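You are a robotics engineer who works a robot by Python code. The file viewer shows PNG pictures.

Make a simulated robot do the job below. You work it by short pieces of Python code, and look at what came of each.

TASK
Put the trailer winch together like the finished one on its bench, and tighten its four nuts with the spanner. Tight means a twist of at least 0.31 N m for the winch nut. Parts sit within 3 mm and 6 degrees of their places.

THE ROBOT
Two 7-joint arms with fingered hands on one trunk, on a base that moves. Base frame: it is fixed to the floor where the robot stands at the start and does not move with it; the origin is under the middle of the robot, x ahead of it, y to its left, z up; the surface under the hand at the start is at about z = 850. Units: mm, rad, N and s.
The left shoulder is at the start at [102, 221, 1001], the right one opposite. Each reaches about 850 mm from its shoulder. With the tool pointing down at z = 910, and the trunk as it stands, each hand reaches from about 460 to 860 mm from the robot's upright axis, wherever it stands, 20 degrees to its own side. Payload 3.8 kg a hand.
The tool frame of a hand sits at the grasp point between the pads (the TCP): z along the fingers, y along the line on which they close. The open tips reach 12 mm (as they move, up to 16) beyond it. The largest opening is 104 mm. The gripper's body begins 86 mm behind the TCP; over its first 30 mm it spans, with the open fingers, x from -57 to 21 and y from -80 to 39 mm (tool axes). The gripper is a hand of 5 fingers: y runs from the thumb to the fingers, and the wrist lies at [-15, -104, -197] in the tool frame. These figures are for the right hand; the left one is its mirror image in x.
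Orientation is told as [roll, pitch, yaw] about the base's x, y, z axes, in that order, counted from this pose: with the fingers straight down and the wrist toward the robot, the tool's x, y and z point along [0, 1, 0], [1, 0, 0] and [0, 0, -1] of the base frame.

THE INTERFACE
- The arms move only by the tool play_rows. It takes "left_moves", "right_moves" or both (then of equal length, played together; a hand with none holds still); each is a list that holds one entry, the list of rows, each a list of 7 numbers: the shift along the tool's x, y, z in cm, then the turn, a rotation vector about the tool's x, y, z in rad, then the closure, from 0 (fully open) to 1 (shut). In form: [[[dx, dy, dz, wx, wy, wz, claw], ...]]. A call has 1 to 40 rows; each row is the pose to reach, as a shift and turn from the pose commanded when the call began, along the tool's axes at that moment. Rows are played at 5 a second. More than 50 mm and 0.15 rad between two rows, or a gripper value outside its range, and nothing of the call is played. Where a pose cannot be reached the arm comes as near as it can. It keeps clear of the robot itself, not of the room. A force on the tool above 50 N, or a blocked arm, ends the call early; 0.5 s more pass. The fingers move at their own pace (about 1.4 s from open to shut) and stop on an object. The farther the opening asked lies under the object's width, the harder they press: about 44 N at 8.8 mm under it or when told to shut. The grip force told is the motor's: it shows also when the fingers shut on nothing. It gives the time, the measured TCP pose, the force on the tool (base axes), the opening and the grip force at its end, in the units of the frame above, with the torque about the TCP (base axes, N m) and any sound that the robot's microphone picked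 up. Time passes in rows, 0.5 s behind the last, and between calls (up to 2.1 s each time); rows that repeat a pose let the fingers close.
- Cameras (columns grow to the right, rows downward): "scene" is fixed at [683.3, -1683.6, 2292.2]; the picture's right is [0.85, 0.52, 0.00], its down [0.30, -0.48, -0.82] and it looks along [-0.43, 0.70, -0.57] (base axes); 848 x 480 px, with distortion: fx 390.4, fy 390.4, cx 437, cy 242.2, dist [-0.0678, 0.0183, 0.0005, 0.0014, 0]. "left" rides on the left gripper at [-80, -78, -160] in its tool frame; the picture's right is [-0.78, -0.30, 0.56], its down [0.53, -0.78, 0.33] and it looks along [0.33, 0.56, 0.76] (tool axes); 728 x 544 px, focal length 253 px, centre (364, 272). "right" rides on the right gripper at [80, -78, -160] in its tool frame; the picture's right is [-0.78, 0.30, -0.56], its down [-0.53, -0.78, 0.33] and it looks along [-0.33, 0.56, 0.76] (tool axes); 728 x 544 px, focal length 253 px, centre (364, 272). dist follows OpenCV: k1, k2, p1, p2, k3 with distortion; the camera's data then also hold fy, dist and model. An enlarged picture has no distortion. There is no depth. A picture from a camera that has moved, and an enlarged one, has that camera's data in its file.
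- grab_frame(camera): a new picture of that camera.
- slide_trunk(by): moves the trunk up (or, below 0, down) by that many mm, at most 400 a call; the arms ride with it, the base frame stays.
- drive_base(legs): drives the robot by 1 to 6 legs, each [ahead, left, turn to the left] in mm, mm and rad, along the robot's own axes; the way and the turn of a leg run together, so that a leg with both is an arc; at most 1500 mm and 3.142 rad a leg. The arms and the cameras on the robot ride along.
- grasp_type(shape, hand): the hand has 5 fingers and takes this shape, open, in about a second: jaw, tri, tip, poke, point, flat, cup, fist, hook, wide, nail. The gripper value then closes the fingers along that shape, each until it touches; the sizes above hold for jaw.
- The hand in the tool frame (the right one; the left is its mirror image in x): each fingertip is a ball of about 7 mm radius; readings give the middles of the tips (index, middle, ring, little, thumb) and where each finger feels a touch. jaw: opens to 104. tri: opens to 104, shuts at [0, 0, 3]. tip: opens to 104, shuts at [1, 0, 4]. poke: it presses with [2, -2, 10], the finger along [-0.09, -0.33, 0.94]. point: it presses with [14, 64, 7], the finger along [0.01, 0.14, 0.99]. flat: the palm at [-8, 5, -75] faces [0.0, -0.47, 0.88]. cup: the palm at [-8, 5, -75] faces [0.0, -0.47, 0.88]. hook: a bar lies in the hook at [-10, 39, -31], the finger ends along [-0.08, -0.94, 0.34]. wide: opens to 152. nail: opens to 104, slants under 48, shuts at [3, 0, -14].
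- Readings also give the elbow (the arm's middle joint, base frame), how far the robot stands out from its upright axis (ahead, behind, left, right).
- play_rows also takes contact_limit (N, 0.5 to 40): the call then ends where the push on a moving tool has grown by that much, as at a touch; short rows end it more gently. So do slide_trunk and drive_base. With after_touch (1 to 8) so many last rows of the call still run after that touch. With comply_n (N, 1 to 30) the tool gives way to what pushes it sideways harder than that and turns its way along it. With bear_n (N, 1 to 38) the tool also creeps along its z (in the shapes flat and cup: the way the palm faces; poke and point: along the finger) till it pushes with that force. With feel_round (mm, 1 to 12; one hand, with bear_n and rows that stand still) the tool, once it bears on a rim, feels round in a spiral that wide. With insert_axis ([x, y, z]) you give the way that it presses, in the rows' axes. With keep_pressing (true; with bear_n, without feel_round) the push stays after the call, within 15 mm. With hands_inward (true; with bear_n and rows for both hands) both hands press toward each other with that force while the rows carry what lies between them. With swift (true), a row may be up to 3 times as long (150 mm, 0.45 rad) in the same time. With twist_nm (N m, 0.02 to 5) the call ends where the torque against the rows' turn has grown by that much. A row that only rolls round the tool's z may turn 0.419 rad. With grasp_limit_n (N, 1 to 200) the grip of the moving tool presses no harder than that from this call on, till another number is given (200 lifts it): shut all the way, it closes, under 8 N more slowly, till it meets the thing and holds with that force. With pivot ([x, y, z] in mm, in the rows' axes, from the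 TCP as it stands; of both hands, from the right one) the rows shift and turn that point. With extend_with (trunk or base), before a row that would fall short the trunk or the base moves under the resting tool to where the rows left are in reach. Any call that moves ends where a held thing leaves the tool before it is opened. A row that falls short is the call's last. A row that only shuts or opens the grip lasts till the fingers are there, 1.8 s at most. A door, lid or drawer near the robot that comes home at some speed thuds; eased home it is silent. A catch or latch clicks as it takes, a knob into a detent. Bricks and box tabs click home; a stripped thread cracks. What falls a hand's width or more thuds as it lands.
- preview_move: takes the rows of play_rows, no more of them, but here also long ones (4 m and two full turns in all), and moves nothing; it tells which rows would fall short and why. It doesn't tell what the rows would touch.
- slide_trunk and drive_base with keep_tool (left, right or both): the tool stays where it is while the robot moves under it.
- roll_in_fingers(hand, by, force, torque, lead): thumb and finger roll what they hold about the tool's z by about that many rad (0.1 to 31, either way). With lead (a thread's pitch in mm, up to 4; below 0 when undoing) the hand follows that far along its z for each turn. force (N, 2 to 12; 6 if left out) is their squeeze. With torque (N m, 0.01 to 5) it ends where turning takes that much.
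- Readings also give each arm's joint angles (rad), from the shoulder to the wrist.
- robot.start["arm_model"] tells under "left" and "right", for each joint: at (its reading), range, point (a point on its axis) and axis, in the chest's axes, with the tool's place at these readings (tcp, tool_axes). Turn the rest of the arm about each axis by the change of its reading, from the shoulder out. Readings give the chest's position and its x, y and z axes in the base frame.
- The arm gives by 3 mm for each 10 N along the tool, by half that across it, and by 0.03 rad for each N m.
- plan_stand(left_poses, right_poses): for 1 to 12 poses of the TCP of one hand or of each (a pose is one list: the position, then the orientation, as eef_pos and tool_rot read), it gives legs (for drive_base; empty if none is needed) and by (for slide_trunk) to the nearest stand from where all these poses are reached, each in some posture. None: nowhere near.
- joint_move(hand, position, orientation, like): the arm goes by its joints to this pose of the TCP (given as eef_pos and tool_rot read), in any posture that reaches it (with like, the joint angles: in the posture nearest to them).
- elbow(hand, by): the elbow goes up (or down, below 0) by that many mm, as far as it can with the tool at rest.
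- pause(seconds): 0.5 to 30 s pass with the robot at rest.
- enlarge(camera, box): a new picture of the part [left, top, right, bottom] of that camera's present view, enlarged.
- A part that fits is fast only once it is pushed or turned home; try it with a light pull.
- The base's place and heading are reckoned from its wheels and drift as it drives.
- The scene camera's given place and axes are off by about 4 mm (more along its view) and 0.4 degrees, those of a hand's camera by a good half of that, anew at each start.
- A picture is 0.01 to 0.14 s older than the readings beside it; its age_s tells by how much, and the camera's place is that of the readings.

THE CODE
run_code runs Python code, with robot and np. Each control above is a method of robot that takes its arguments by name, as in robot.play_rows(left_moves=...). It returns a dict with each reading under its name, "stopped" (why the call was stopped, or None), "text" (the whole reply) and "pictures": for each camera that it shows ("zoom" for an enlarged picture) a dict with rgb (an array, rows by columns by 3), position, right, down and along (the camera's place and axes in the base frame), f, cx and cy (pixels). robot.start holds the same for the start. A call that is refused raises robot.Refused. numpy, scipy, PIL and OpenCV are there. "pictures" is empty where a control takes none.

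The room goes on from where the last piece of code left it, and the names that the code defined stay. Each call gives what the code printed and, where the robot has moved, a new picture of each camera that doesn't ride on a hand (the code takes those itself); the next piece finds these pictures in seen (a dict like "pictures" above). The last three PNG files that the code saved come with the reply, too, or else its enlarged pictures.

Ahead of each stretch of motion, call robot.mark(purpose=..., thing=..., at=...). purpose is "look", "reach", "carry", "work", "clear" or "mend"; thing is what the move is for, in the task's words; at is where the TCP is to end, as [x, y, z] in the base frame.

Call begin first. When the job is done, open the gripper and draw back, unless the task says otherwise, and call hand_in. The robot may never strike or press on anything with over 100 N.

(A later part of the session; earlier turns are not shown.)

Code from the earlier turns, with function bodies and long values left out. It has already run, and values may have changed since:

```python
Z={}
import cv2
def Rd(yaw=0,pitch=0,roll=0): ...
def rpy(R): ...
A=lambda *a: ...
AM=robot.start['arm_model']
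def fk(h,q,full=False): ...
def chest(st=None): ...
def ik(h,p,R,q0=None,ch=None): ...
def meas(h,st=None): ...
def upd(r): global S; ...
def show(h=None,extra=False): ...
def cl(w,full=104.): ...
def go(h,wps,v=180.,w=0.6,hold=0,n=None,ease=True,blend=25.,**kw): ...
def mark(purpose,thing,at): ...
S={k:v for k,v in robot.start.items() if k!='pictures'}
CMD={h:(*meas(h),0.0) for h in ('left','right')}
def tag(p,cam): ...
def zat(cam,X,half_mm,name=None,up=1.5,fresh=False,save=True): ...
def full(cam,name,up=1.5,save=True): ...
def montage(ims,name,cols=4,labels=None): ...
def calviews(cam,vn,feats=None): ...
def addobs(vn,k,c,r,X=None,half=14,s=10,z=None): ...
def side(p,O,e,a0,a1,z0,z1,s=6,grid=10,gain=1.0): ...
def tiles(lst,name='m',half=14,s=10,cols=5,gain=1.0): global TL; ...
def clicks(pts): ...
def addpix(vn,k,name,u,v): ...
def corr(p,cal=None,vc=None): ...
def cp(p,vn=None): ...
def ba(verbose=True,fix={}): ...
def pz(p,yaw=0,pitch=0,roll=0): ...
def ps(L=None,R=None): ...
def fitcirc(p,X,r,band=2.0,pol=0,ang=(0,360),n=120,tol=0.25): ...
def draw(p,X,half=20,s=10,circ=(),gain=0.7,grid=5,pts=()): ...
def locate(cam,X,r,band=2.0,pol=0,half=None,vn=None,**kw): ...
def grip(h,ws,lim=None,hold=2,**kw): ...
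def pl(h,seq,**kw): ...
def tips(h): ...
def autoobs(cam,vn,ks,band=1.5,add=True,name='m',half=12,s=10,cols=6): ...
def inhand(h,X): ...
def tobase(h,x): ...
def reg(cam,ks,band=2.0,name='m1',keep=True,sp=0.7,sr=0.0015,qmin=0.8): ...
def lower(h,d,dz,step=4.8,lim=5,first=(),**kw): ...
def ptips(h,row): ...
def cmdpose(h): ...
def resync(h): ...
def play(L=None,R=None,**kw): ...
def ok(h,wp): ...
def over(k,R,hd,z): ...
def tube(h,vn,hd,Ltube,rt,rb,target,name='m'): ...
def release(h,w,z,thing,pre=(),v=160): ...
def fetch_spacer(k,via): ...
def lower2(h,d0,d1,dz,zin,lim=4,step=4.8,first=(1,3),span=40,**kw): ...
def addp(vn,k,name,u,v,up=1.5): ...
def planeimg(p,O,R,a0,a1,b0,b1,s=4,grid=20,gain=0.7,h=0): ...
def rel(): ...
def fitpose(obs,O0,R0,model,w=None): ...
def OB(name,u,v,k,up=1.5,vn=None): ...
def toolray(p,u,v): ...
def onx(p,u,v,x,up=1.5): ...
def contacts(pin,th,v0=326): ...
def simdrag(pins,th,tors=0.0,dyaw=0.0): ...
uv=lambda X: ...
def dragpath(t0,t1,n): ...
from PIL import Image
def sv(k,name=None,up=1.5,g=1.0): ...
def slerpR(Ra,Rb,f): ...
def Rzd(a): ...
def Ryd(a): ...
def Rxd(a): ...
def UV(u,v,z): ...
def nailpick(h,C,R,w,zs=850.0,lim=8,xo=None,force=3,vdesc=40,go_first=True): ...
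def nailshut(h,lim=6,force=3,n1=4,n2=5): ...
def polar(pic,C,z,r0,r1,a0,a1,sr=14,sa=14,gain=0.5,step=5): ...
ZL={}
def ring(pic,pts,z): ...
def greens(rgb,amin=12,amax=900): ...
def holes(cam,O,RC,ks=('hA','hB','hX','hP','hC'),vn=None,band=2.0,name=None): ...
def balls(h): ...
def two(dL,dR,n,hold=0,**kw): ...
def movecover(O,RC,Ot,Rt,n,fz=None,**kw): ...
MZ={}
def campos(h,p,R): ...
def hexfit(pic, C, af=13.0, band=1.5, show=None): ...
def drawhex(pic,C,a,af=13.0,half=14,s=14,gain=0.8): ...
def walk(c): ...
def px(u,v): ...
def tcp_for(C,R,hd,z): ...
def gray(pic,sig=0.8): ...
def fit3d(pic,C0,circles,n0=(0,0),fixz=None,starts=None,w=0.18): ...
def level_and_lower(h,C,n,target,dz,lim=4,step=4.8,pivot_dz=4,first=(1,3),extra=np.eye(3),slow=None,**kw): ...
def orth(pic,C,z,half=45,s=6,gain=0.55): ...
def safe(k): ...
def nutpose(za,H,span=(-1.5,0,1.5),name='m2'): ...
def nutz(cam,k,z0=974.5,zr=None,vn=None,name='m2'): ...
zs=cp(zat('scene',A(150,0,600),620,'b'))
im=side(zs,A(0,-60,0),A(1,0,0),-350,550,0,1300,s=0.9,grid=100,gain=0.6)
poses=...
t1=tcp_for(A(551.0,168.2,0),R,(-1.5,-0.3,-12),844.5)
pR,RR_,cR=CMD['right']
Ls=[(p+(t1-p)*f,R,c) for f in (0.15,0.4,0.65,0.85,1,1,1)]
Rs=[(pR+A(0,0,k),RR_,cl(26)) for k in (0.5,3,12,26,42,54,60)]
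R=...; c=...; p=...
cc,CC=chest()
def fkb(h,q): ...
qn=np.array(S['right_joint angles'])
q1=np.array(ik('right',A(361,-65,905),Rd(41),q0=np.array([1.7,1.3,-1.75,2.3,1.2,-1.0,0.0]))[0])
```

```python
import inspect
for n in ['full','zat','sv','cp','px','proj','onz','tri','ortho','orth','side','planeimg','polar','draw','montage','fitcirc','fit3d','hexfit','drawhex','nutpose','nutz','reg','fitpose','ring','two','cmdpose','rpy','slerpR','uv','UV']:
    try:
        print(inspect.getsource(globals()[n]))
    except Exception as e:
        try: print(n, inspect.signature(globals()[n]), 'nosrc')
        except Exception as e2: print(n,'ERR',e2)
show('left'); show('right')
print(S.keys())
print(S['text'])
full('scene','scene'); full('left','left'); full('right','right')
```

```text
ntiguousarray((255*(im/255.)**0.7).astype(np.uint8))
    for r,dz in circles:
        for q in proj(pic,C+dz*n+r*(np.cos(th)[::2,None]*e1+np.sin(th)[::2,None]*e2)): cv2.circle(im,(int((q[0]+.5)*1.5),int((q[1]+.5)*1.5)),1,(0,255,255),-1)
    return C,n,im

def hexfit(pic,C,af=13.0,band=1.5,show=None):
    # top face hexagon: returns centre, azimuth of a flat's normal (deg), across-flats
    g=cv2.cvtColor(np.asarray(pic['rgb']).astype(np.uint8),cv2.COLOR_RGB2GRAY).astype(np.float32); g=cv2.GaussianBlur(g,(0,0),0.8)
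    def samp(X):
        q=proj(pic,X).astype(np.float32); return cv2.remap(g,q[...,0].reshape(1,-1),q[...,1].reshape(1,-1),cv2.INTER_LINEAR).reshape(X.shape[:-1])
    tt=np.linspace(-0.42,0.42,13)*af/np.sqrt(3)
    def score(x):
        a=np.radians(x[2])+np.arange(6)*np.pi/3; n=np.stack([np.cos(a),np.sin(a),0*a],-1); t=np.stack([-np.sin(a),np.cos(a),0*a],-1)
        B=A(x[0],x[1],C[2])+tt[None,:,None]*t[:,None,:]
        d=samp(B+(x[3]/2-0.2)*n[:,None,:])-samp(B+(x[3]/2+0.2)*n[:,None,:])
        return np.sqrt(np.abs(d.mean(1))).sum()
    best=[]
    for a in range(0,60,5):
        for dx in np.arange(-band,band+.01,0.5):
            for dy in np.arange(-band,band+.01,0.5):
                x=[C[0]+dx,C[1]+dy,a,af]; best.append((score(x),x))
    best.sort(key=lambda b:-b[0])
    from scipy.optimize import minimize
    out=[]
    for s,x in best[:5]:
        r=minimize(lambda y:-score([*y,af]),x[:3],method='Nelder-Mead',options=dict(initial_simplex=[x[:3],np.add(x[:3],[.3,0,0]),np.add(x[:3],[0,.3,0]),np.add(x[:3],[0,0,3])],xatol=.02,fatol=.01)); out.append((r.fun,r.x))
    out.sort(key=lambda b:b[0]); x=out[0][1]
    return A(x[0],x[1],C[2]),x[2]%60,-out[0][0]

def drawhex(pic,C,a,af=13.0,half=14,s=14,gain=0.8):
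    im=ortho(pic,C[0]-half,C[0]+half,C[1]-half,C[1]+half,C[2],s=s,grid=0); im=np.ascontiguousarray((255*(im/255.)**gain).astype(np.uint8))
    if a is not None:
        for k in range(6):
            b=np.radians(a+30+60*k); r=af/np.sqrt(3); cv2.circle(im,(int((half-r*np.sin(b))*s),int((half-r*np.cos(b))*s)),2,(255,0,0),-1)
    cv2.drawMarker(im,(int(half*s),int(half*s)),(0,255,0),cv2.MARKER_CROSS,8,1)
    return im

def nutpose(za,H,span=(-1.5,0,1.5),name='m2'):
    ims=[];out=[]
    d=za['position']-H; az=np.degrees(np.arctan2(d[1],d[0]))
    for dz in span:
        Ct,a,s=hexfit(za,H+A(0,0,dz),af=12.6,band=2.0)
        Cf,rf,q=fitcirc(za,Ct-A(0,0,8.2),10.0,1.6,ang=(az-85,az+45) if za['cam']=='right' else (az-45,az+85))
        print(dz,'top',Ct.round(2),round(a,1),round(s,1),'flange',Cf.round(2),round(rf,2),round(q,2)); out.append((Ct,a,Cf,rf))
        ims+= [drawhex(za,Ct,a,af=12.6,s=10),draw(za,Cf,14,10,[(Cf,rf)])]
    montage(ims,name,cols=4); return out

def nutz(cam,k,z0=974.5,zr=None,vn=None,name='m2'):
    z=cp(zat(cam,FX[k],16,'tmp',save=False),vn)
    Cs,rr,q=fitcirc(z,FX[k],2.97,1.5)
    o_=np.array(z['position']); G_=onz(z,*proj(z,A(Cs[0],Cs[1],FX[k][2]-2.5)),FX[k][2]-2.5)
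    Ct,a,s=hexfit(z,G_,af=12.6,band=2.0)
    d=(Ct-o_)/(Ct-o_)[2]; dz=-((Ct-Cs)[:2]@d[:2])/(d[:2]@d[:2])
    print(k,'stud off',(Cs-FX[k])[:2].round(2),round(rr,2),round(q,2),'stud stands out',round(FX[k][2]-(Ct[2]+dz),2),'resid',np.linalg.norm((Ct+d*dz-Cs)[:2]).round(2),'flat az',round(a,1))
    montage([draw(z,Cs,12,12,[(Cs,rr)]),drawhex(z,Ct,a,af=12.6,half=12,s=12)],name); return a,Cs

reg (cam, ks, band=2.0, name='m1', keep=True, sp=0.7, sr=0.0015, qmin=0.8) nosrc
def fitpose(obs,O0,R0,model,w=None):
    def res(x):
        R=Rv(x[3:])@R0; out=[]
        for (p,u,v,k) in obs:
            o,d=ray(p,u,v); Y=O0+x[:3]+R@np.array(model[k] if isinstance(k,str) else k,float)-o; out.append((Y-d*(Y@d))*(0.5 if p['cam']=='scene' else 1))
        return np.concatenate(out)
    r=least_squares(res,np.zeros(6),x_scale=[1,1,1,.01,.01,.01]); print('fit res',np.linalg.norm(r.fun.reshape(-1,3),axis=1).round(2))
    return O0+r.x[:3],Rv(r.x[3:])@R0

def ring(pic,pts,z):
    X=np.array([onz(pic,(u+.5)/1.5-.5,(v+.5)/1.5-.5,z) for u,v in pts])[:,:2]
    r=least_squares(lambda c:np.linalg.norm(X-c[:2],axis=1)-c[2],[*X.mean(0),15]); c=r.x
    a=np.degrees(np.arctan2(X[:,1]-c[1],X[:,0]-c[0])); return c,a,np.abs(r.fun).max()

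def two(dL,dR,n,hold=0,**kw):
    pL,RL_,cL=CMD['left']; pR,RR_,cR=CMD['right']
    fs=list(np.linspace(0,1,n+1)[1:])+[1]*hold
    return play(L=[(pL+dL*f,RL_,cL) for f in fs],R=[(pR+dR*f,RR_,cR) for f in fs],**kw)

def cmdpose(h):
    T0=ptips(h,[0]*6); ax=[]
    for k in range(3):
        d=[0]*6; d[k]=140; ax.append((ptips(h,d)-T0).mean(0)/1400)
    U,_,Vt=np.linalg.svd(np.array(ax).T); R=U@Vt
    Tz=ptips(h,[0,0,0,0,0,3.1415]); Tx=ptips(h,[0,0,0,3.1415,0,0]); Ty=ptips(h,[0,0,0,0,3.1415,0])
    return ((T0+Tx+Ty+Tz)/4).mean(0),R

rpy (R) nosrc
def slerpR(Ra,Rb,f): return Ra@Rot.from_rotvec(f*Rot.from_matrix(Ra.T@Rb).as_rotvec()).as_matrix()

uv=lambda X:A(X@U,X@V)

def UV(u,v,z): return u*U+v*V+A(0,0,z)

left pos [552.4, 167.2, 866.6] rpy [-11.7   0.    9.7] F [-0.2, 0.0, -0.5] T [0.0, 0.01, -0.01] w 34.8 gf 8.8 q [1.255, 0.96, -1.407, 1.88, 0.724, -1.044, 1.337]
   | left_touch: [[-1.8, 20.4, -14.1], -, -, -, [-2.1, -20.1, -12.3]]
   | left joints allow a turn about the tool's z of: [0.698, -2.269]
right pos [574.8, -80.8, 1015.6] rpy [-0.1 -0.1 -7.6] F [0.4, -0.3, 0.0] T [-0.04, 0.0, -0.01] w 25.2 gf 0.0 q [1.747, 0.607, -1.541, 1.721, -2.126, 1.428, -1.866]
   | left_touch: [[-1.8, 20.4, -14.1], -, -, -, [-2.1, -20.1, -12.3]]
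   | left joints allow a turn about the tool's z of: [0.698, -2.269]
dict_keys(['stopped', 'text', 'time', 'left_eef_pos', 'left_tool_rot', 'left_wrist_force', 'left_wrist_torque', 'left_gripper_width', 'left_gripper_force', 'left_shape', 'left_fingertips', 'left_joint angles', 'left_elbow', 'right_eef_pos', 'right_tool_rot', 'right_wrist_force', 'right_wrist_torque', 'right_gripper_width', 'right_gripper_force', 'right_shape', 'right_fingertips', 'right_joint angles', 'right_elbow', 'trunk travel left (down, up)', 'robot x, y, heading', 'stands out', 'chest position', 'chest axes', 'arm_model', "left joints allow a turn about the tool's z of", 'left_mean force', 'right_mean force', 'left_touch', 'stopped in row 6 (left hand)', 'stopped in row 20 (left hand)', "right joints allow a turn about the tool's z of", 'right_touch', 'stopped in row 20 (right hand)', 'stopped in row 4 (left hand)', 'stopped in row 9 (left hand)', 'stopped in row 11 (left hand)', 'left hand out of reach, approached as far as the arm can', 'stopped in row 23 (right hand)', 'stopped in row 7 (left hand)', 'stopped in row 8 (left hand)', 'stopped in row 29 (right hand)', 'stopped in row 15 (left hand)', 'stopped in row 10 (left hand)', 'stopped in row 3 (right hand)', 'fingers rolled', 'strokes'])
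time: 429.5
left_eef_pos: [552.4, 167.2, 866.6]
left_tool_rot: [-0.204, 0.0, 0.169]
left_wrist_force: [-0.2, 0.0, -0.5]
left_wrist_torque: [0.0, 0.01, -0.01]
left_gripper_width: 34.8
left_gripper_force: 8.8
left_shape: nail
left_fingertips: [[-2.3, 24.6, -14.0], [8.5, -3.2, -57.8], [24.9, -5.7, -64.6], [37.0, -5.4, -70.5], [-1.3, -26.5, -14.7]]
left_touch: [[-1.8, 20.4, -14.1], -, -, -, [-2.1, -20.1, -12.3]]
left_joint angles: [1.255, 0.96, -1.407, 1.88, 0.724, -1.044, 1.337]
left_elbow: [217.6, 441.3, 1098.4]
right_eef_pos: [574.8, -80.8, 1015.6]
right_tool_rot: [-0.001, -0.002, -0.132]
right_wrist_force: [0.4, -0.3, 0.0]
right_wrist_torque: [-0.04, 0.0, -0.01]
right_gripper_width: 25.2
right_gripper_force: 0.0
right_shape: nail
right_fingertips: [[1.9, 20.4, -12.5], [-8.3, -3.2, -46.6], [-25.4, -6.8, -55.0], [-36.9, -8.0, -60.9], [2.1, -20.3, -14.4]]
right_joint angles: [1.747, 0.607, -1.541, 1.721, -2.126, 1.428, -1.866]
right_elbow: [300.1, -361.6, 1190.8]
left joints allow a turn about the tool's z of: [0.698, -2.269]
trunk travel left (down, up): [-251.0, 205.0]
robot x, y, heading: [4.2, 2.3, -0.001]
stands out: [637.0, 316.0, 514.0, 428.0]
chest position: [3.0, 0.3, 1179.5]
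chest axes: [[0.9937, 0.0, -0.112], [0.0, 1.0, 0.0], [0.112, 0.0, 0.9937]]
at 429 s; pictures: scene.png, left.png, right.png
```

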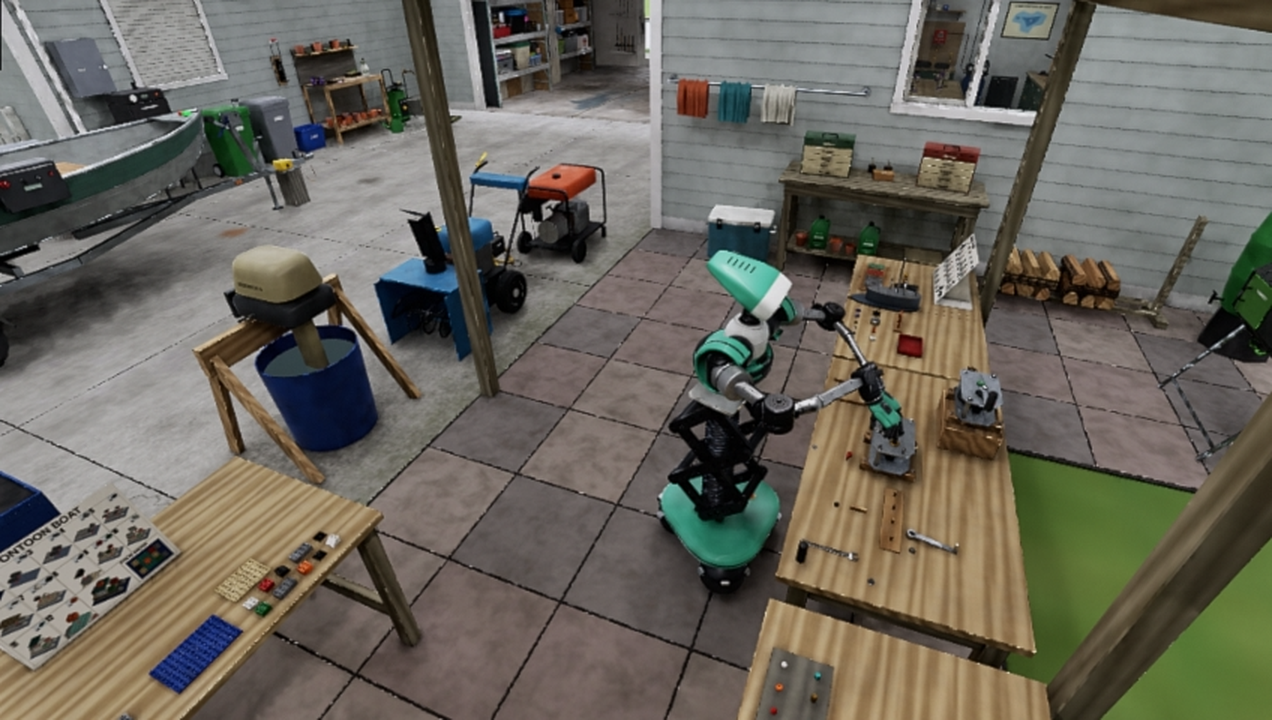

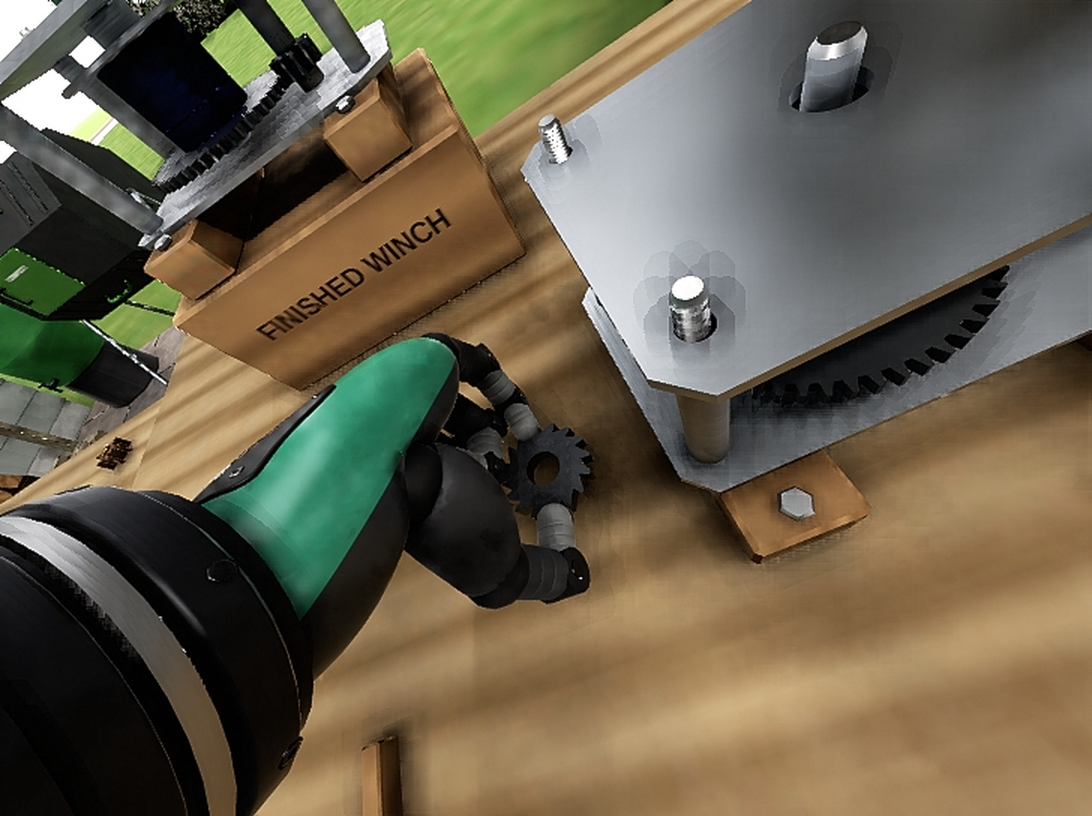

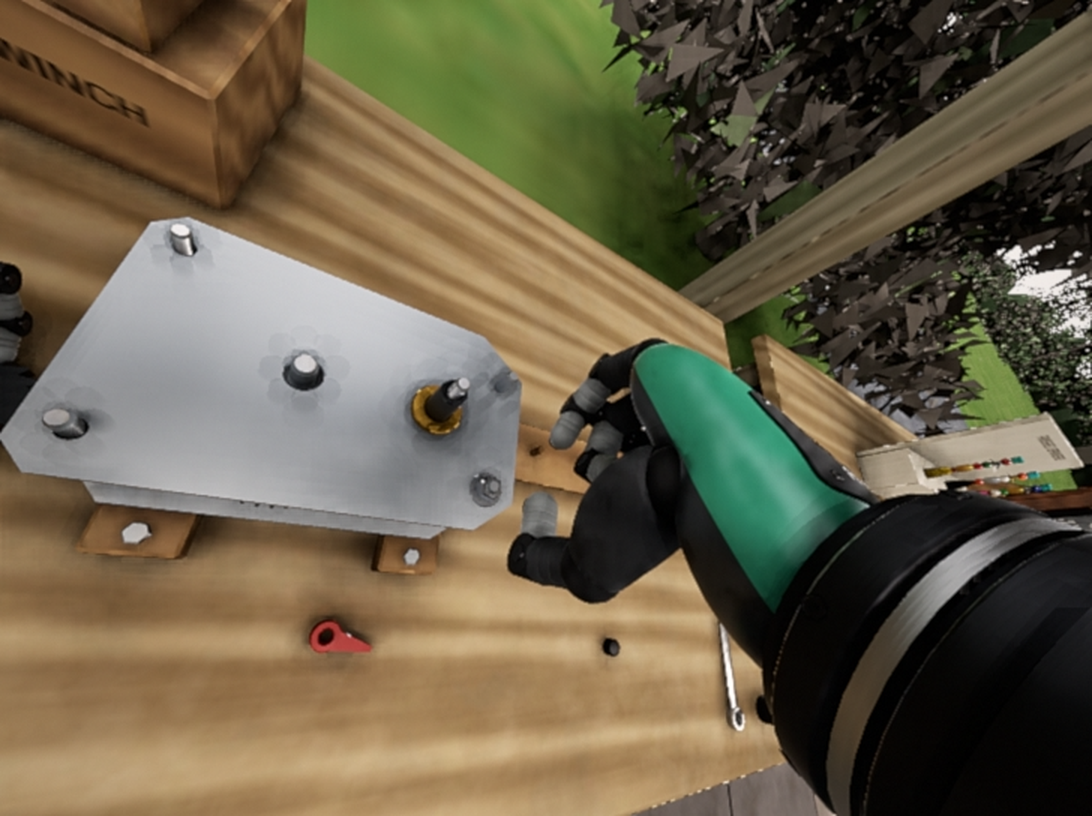

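```python
def sv2(p,name,g=0.7,up=1.5):
    im=np.asarray(p['rgb']).astype(np.uint8); im=(255*(im/255.)**g).astype(np.uint8)
    Image.fromarray(cv2.resize(im,None,fx=up,fy=up,interpolation=cv2.INTER_CUBIC)).save(name+'.png')
for k in 'lr':
    p=MZ[k]; p=Z[p] if isinstance(p,str) else p
    print(k,np.round(p['position'],0)); sv2(p,'mz'+k)
ims=[]
for k in ['pawl','cap','crank','nut3','nut4','span','grip']:
    p=ZL[k]; p=Z[p] if isinstance(p,str) else p
    ims.append(cv2.resize((255*(np.asarray(p['rgb'])/255.)**0.7).astype(np.uint8),(364,272),interpolation=cv2.INTER_AREA))
montage(ims,'parts',cols=4)
```

```text
l [ 495.  139. 1130.]
r [ 537. -145. 1119.]
at 429 s; pictures: mzl.png, mzr.png, parts.png
```

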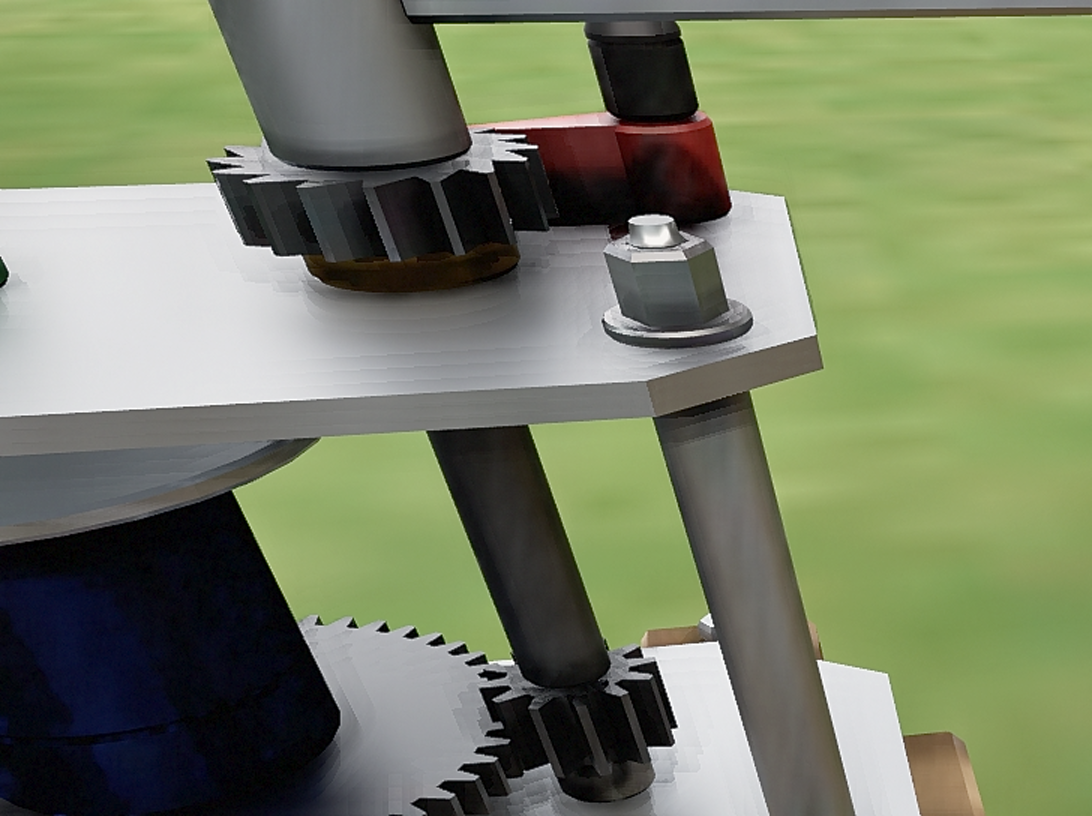

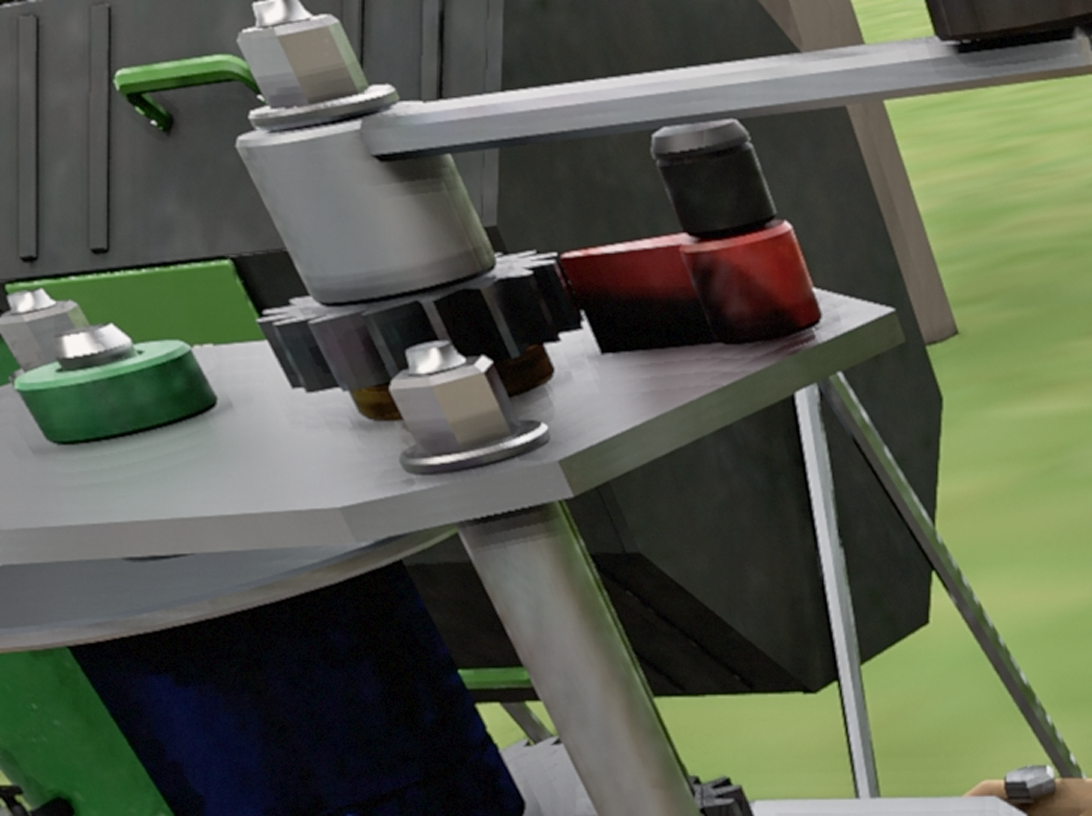

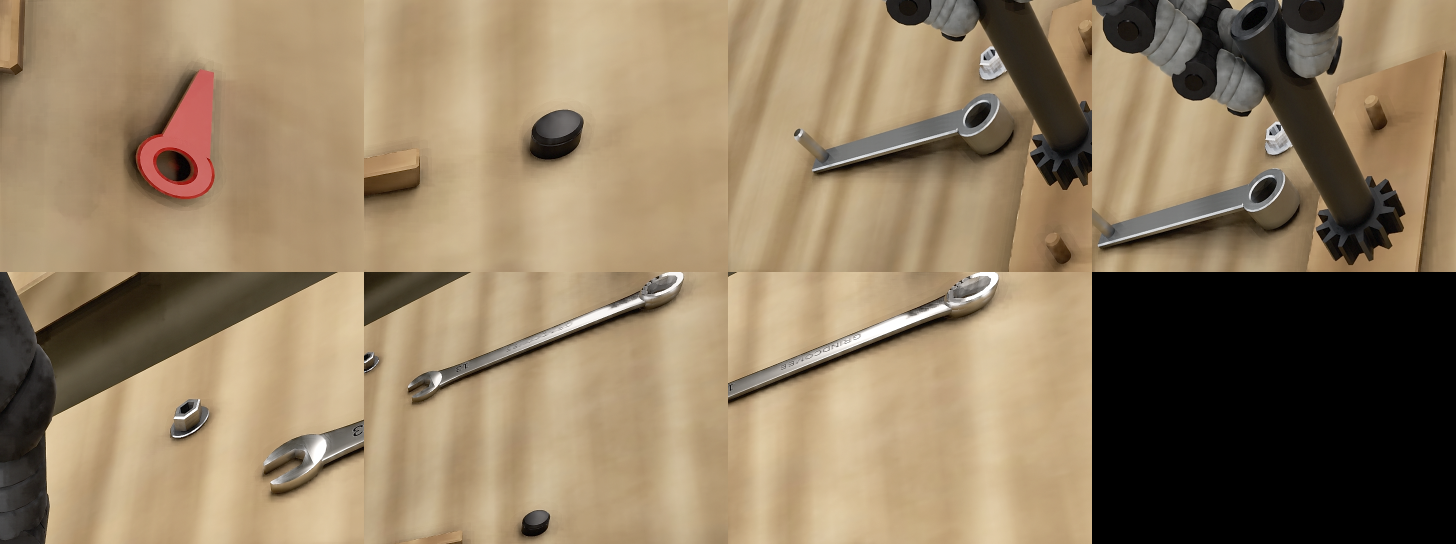

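```python
for j in AM['right']['joints'] if 'joints' in AM['right'] else []: print(j)
print({k:(v if k!='joints' else '...') for k,v in AM['right'].items()} if isinstance(AM['right'],dict) else AM['right'])
cc,CC=chest()
q0=np.array(S['right_joint angles'])
def sim(qa,qb,h='right',n=11):
    for f in np.linspace(0,1,n):
        q=qa+(qb-qa)*f; p,R=fkb(h,q); print(round(f,1),p.round(0),'cam',(p+R@A(80,-78,-160)).round(0),'wrist',(p+R@A(-15,-104,-197)).round(0))
for tgt,yw,like in [(A(361,-65,905),41,[1.5,1.06,-1.66,2.44,0.84,-1.0,0.84]),(A(361,-65,930),101,[1.4,0.97,-1.5,2.08,1.8,-1.0,-0.8])]:
    o=ik('right',tgt,Rd(yw),np.array(like)); print(o); sim(q0,np.array(o[0]))
```

```text
{'at': [2.36387, 0.73705, -0.99763, 1.52978, -1.73905, 2.00975, -2.42548], 'range': [[-1.15192, 2.96706], [-0.40143, 2.56563], [-2.56563, 2.56563], [0.03491, 2.51327], [-2.86234, 2.86234], [-2.00713, 2.00713], [-3.00197, 3.00197]], 'point': [[39.5, -152.1, 0.2], [39.5, -221.1, 0.2], [85.0, -280.0, 46.4], [191.5, -398.9, 177.5], [210.0, -357.2, 276.5], [216.9, -224.7, 455.8], [262.4, -224.7, 424.9]], 'axis': [[0.0, -1.0, 0.0], [0.7128, 0.0, -0.7013], [0.5193, -0.672, 0.5279], [-0.8545, -0.4016, 0.3294], [0.0307, 0.594, 0.8039], [-0.3681, 0.7545, -0.5434], [0.8282, 0.0003, -0.5605]], 'slides': [False, False, False, False, False, False, False], 'tcp': [379.6, -209.6, 303.0], 'tool_axes': [[-0.0002, 1.0, 0.0003], [0.946, 0.0001, 0.3241], [0.3241, 0.0003, -0.946]]}
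(array([ 1.494,  1.059, -1.665,  2.439,  0.845, -0.999,  0.842]), np.float64(1.0326837689802514e-06), np.float64(1.2336042695910653e-08))
0.0 [ 574.  -81. 1016.] cam [ 507.    9. 1176.] wrist [ 469.  -82. 1213.]
0.1 [ 520.   -6. 1000.] cam [ 498.    8. 1194.] wrist [ 456.  -89. 1197.]
0.2 [ 468.   56. 1020.] cam [ 501.  -11. 1200.] wrist [ 441.  -95. 1182.]
0.3 [ 436.   95. 1063.] cam [ 509.  -40. 1184.] wrist [ 426. -102. 1168.]
0.4 [ 433.  108. 1106.] cam [ 506.  -69. 1143.] wrist [ 409. -109. 1155.]
0.5 [ 452.  100. 1130.] cam [ 479.  -90. 1091.] wrist [ 391. -115. 1142.]
0.6 [ 478.   75. 1122.] cam [ 428.  -97. 1046.] wrist [ 373. -121. 1132.]
0.7 [ 493.   42. 1082.] cam [ 365.  -92. 1024.] wrist [ 354. -127. 1122.]
0.8 [ 481.    6. 1021.] cam [ 306.  -80. 1027.] wrist [ 334. -133. 1114.]
0.9 [436. -30. 956.] cam [ 267.  -66. 1047.] wrist [ 313. -139. 1107.]
1.0 [361. -65. 905.] cam [ 250.  -56. 1065.] wrist [ 292. -145. 1102.]
(array([ 1.452,  0.978, -1.467,  2.101,  1.844, -1.059, -0.762]), np.float64(3.123146785357758e-05), np.float64(1.7596751718751938e-07))
0.0 [ 574.  -81. 1016.] cam [ 507.    9. 1176.] wrist [ 469.  -82. 1213.]
0.1 [ 511.   -0. 1004.] cam [ 494.   10. 1198.] wrist [ 464.  -91. 1203.]
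0.2 [ 458.   65. 1043.] cam [ 500.   -7. 1219.] wrist [ 458. -100. 1193.]
0.3 [ 440.  102. 1111.] cam [ 519.  -38. 1222.] wrist [ 452. -109. 1183.]
0.4 [ 464.  105. 1174.] cam [ 538.  -74. 1198.] wrist [ 446. -118. 1174.]
0.5 [ 517.   80. 1200.] cam [ 541. -108. 1152.] wrist [ 438. -126. 1165.]
0.6 [ 569.   40. 1174.] cam [ 517. -131. 1097.] wrist [ 431. -134. 1157.]
0.7 [ 589.   -0. 1104.] cam [ 467. -144. 1054.] wrist [ 423. -142. 1149.]
0.8 [ 557.  -31. 1018.] cam [ 402. -148. 1037.] wrist [ 414. -150. 1141.]
0.9 [474. -51. 950.] cam [ 340. -151. 1051.] wrist [ 405. -157. 1134.]
1.0 [361. -65. 930.] cam [ 297. -157. 1090.] wrist [ 396. -164. 1127.]
at 429 s; pictures: none, as the robot has not moved
```

```python
def tostand(p,R,st):
    # pose as seen from a base that was moved by (dx,dy,dth deg)
    Rz_=Rzd(-st[2]); return Rz_@(np.array(p,float)-A(st[0],st[1],0)),Rz_@R
def chain(h,q,poses,st=(0,0,0),n=8,verbose=True):
    p0,R0=fkb(h,q); out=[]
    for nm,p,R in poses:
        p,R=tostand(p,R,st); worst=0
        for f in np.linspace(0,1,n+1)[1:]:
            o=ik(h,p0+(p-p0)*f,slerpR(R0,R,f),q); q=np.array(o[0]); worst=max(worst,o[1])
        p0,R0=p,R
        if verbose: print('%-12s'%nm,q.round(2),'err',round(o[1],1),round(o[2],3),'worst',round(worst,1))
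    return q
qn=np.array([1.494,1.059,-1.665,2.439,0.845,-0.999,0.842])
poses=[('pawl pick',A(478,-49,846),Rd(85)),('mid',A(560,-50,1020),Rd(0)),('pawl place',A(643,-55,965),Rd(-80)),
('cap',A(510,-290,846),Rd(-10)),('cap on',A(645,-65,975),Rd(-30)),('nut3',A(760,-349,846),Rd(-44)),('studA',A(634,111,960),Rd(20)),
('crank',A(746,-299,860),Rd(65)),('crank on',A(610,-31,985),Rd(-25)),('nut4',A(685,-522,846),Rd(4)),('pin',A(610,-31,995),Rd(10)),('grip',A(483,-548,900),Rd(-20)),('grip on',A(630,-144,1045),Rd(0)),('span',A(500,-485,846),Rd(-80))]
for st in [(0,0,0),(119,-40,10),(119,-40,0),(125,-60,-10)]:
    print(st); chain('right',qn,poses,st)
```

```text
(0, 0, 0)
pawl pick    [ 1.41  0.74 -1.59  1.65  1.78 -0.86 -0.75] err 0.0 0.0 worst 0.0
mid          [ 1.75  0.58 -1.54  1.75  1.04 -1.39  1.21] err 0.0 0.0 worst 0.0
pawl place   [ 1.66 -0.34 -1.61  0.19  0.99 -1.75  1.87] err 1.9 0.011 worst 1.9
cap          [ 1.57  1.23 -1.84  1.98  0.73 -0.95  1.27] err 0.0 0.0 worst 0.0
cap on       [ 1.72  0.28 -1.64  1.23  0.98 -1.47  1.51] err 0.0 0.0 worst 0.0
nut3         [ 1.47  0.21 -1.63  0.19  1.07 -0.86  1.01] err 15.0 0.064 worst 15.0
studA        [ 1.66  0.01 -1.6   1.    1.14 -1.03  0.76] err 0.0 0.0 worst 0.0
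crank        [ 1.45  0.34 -1.14  0.19  1.82 -1.09 -1.47] err 39.6 0.205 worst 39.6
crank on     [ 1.62  0.29 -1.46  1.38  0.85 -1.6   1.49] err 0.0 0.0 worst 17.5
nut4         [ 1.38  0.61 -1.11  0.19  1.65 -0.8  -0.71] err 10.7 0.049 worst 10.7
pin          [ 1.54  0.46 -1.34  1.51  0.95 -1.3   0.87] err 0.0 0.0 worst 0.0
grip         [ 1.27  1.61 -1.4   1.66  1.22 -0.76  0.58] err 0.0 0.0 worst 0.0
grip on      [ 1.63  0.66 -1.3   1.52  1.04 -1.36  0.84] err 0.0 0.0 worst 0.0
span         [ 1.27  1.21 -1.43  1.61  0.79 -1.51  1.9 ] err 0.0 0.0 worst 0.0
(119, -40, 10)
pawl pick    [ 1.48  1.06 -1.8   2.23  1.32 -0.67 -0.14] err 0.0 0.0 worst 0.0
mid          [ 1.72  0.78 -1.47  2.26  1.03 -1.69  1.59] err 0.0 0.0 worst 0.0
pawl place   [ 1.8   0.3  -1.77  1.44  1.41 -2.01  2.64] err 0.0 0.0 worst 0.0
cap          [ 1.2   1.69 -1.68  2.51  0.42 -1.08  1.56] err 2.4 0.007 worst 2.4
cap on       [ 1.53  0.6  -1.41  1.88  0.85 -1.89  1.83] err 0.0 0.0 worst 0.0
nut3         [ 1.34  1.04 -1.49  1.5   0.75 -1.3   1.58] err 0.0 0.0 worst 0.0
studA        [ 1.55  0.32 -1.47  1.66  0.85 -1.38  1.19] err 0.0 0.0 worst 0.0
crank        [ 1.24  1.05 -1.26  1.17  1.96 -1.04 -1.06] err 0.0 0.0 worst 0.0
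crank on     [ 1.43  0.51 -1.3   1.95  0.77 -2.    1.79] err 0.0 0.0 worst 0.0
nut4         [ 1.15  1.57 -1.42  1.47  1.62 -0.54 -0.02] err 0.0 0.0 worst 0.0
pin          [ 1.47  0.74 -1.3   2.09  0.88 -1.57  1.26] err 0.0 0.0 worst 0.0
grip         [ 1.07  2.3  -1.54  2.19  1.1  -0.45  0.84] err 0.0 0.0 worst 1.1
grip on      [ 1.42  1.02 -1.08  2.16  0.99 -1.65  1.17] err 0.0 0.0 worst 0.0
span         [ 1.03  1.79 -1.44  2.23  0.8  -1.46  2.24] err 0.0 0.0 worst 0.0
(119, -40, 0)
pawl pick    [ 1.48  0.82 -1.77  2.09  1.43 -0.71 -0.25] err 0.0 0.0 worst 0.0
mid          [ 1.71  0.56 -1.46  2.12  1.   -1.64  1.51] err 0.0 0.0 worst 0.0
pawl place   [ 1.75  0.04 -1.7   1.21  1.31 -2.01  2.49] err 0.0 0.0 worst 0.0
cap          [ 1.81  1.39 -2.21  2.41  0.49 -1.11  1.55] err 0.0 0.0 worst 0.0
cap on       [ 1.87  0.35 -1.78  1.71  1.11 -1.61  1.9 ] err 0.0 0.0 worst 0.0
nut3         [ 1.67  0.71 -1.95  1.3   0.97 -1.14  1.63] err 0.0 0.0 worst 0.0
studA        [ 1.81  0.07 -1.75  1.48  1.1  -1.13  1.23] err 0.0 0.0 worst 0.0
crank        [ 1.43  0.72 -1.47  0.91  2.06 -1.06 -1.15] err 0.0 0.0 worst 0.0
crank on     [ 1.67  0.32 -1.54  1.79  0.95 -1.79  1.83] err 0.0 0.0 worst 0.0
nut4         [ 1.43  1.28 -1.64  1.34  1.59 -0.61 -0.02] err 0.0 0.0 worst 0.0
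pin          [ 1.68  0.53 -1.52  1.94  0.97 -1.41  1.27] err 0.0 0.0 worst 0.0
grip         [ 1.51  2.01 -1.69  2.13  1.07 -0.75  0.71] err 0.0 0.0 worst 0.0
grip on      [ 1.76  0.81 -1.46  2.01  1.09 -1.46  1.2 ] err 0.0 0.0 worst 0.0
span         [ 1.43  1.51 -1.73  2.12  0.77 -1.57  2.15] err 0.0 0.0 worst 0.0
(125, -60, -10)
pawl pick    [ 1.46  0.54 -1.73  1.94  1.48 -0.76 -0.31] err 0.0 0.0 worst 0.0
mid          [ 1.69  0.29 -1.46  1.96  0.98 -1.61  1.45] err 0.0 0.0 worst 0.0
pawl place   [ 1.68 -0.3  -1.62  0.9   1.14 -2.01  2.33] err 0.0 0.0 worst 0.0
cap          [ 1.72  1.05 -2.08  2.31  0.55 -1.13  1.59] err 0.0 0.0 worst 0.0
cap on       [ 1.79  0.07 -1.69  1.51  1.05 -1.61  1.8 ] err 0.0 0.0 worst 0.0
nut3         [ 1.59  0.39 -1.83  1.09  0.95 -1.16  1.54] err 0.0 0.0 worst 0.0
studA        [ 1.73 -0.22 -1.67  1.24  1.09 -1.12  1.09] err 0.0 0.0 worst 0.0
crank        [ 1.42  0.33 -1.34  0.6   1.92 -1.16 -1.22] err 0.0 0.0 worst 0.0
crank on     [ 1.6   0.03 -1.48  1.6   0.85 -1.8   1.71] err 0.0 0.0 worst 0.0
nut4         [ 1.35  0.99 -1.47  1.24  1.45 -0.7   0.01] err 0.0 0.0 worst 0.0
pin          [ 1.6   0.24 -1.45  1.76  0.92 -1.43  1.18] err 0.0 0.0 worst 0.0
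grip         [ 1.39  1.72 -1.55  2.12  1.   -0.82  0.82] err 0.0 0.0 worst 0.0
grip on      [ 1.7   0.51 -1.4   1.85  1.05 -1.47  1.15] err 0.0 0.0 worst 0.0
span         [ 1.35  1.2  -1.6   2.04  0.75 -1.66  2.13] err 0.0 0.0 worst 0.0
at 429 s; pictures: none, as the robot has not moved
```

```python
pL,RL,cL=CMD['left']
wl=[(pL+A(-6,14,55),RL,1.0),(A(490,310,1010),RL,1.0)]
if ok('left',wl):
    mark('carry','ratchet wheel',wl[-1][0]); go('left',wl,v=170); show('left')
    mark('reach','nut',A(361,-65,905))
    try:
        r=robot.joint_move(hand='right',position=[361,-65,905],orientation=[0,0,float(np.radians(41))],like=[1.494,1.059,-1.665,2.42,0.845,-0.999,0.842]); upd(r); print(r['stopped'])
        CMD['right']=(A(361,-65,905),Rd(41),CMD['right'][2]); resync('right'); show('right'); print(CMD['right'][0],rpy(CMD['right'][1]))
    except robot.Refused as e: print('refused',e)
full('right','right'); full('left','left')
```

```text
left pos [489.9, 309.6, 1010.8] rpy [-11.8   0.1   9.9] F [0.6, 0.1, -0.1] T [0.01, 0.01, 0.04] w 34.0 gf 9.0 q [1.377, 1.494, -1.176, 2.112, 1.236, -1.082, 0.93]
   | left_touch: [[-1.7, 19.9, -13.1], -, -, -, [-1.4, -19.6, -12.0]]
   | left joints allow a turn about the tool's z of: [3.491, -2.618]
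None
right pos [360.2, -64.5, 904.2] rpy [-0.1 -0.1 41.1] F [0.2, -0.1, 0.3] T [0.02, -0.01, -0.03] w 25.2 gf 0.0 q [1.414, 1.059, -1.585, 2.44, 0.84, -1.028, 0.813]
   | left_touch: [[-1.6, 20.4, -13.2], -, -, -, [-1.9, -19.3, -12.0]]
[361. -65. 905.] [0.    0.    0.716]
at 436 s; pictures: scene, right.png, left.png
```

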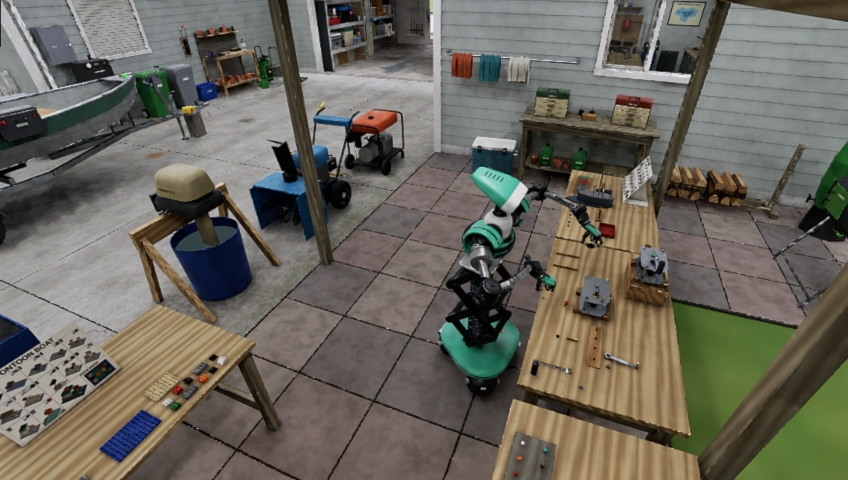

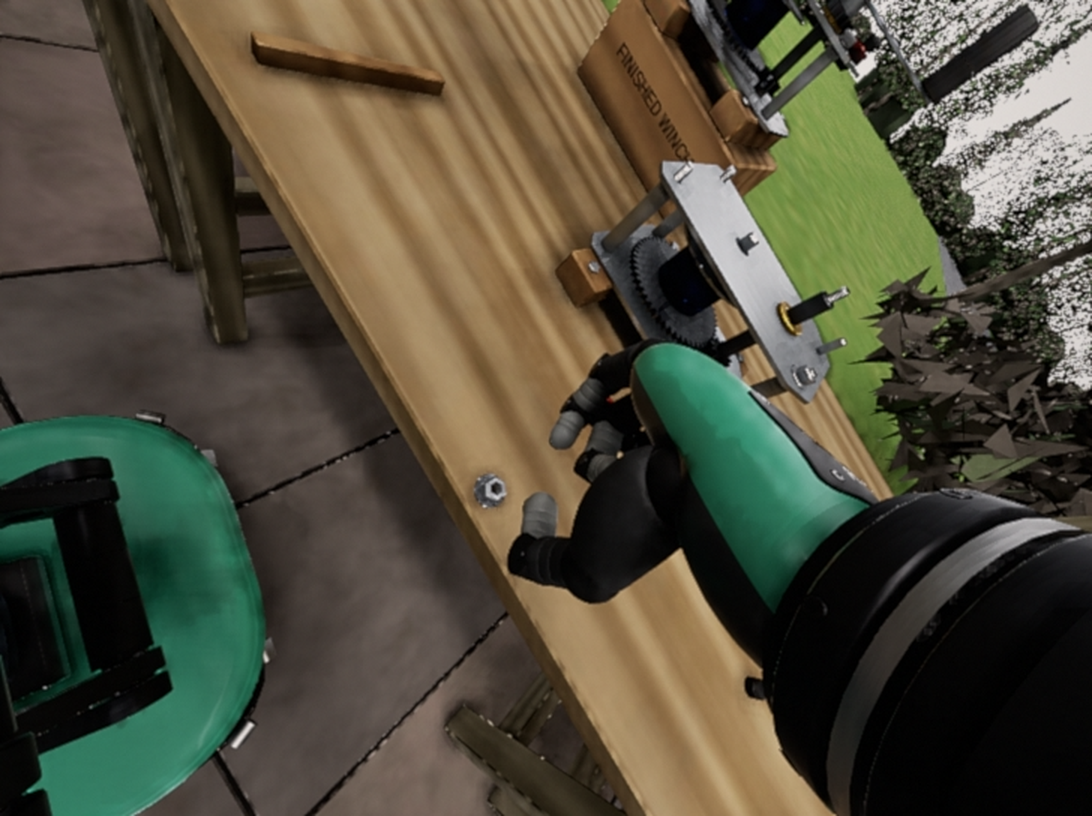

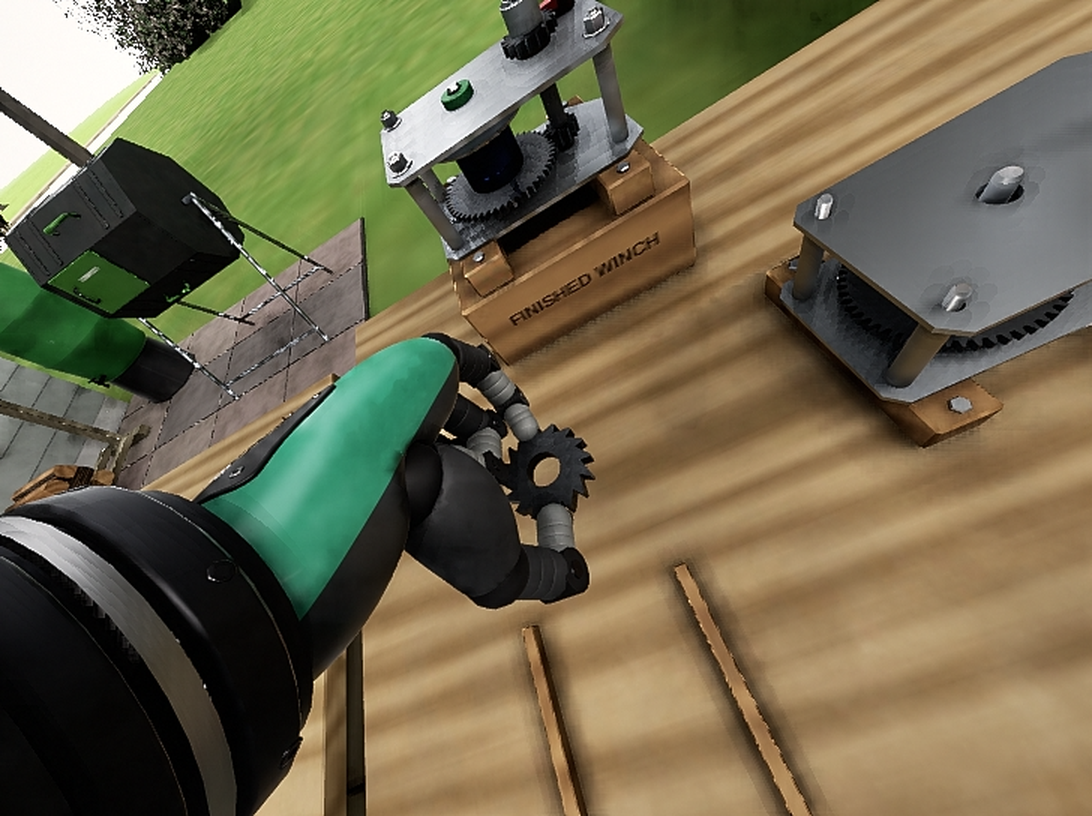

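```python
pl_,Rl_=meas('left')
zr=zat('left',tobase('left',A(-1.5,-0.5,-15.5)),42,'zr')
im=np.asarray(zr['rgb']); sv2(zr,'zr',0.5)
za=cp(zat('right',A(358.9,-62.7,857),18,'tmp',save=False))
out=nutpose(za,A(358.9,-62.7,862.2))
show('left')
```

```text
-1.5 top [361.37 -63.37 860.7 ] 40.3 41.5 flange [361.2  -63.03 852.5 ] 10.05 0.98
0 top [360.54 -63.27 862.2 ] 40.5 41.8 flange [360.43 -62.99 854.  ] 9.99 0.98
1.5 top [359.71 -63.17 863.7 ] 40.7 41.6 flange [359.67 -62.93 855.5 ] 9.94 0.96
left pos [490.1, 309.9, 1011.2] rpy [-11.8   0.1   9.9] F [0.8, 1.1, -0.6] T [0.03, 0.0, 0.0] w 34.0 gf 9.7 q [1.377, 1.492, -1.176, 2.11, 1.237, -1.084, 0.93]
   | left_touch: [[-1.6, 20.4, -13.2], -, -, -, [-1.9, -19.3, -12.0]]
at 436 s; pictures: zr.png, m2.png
```

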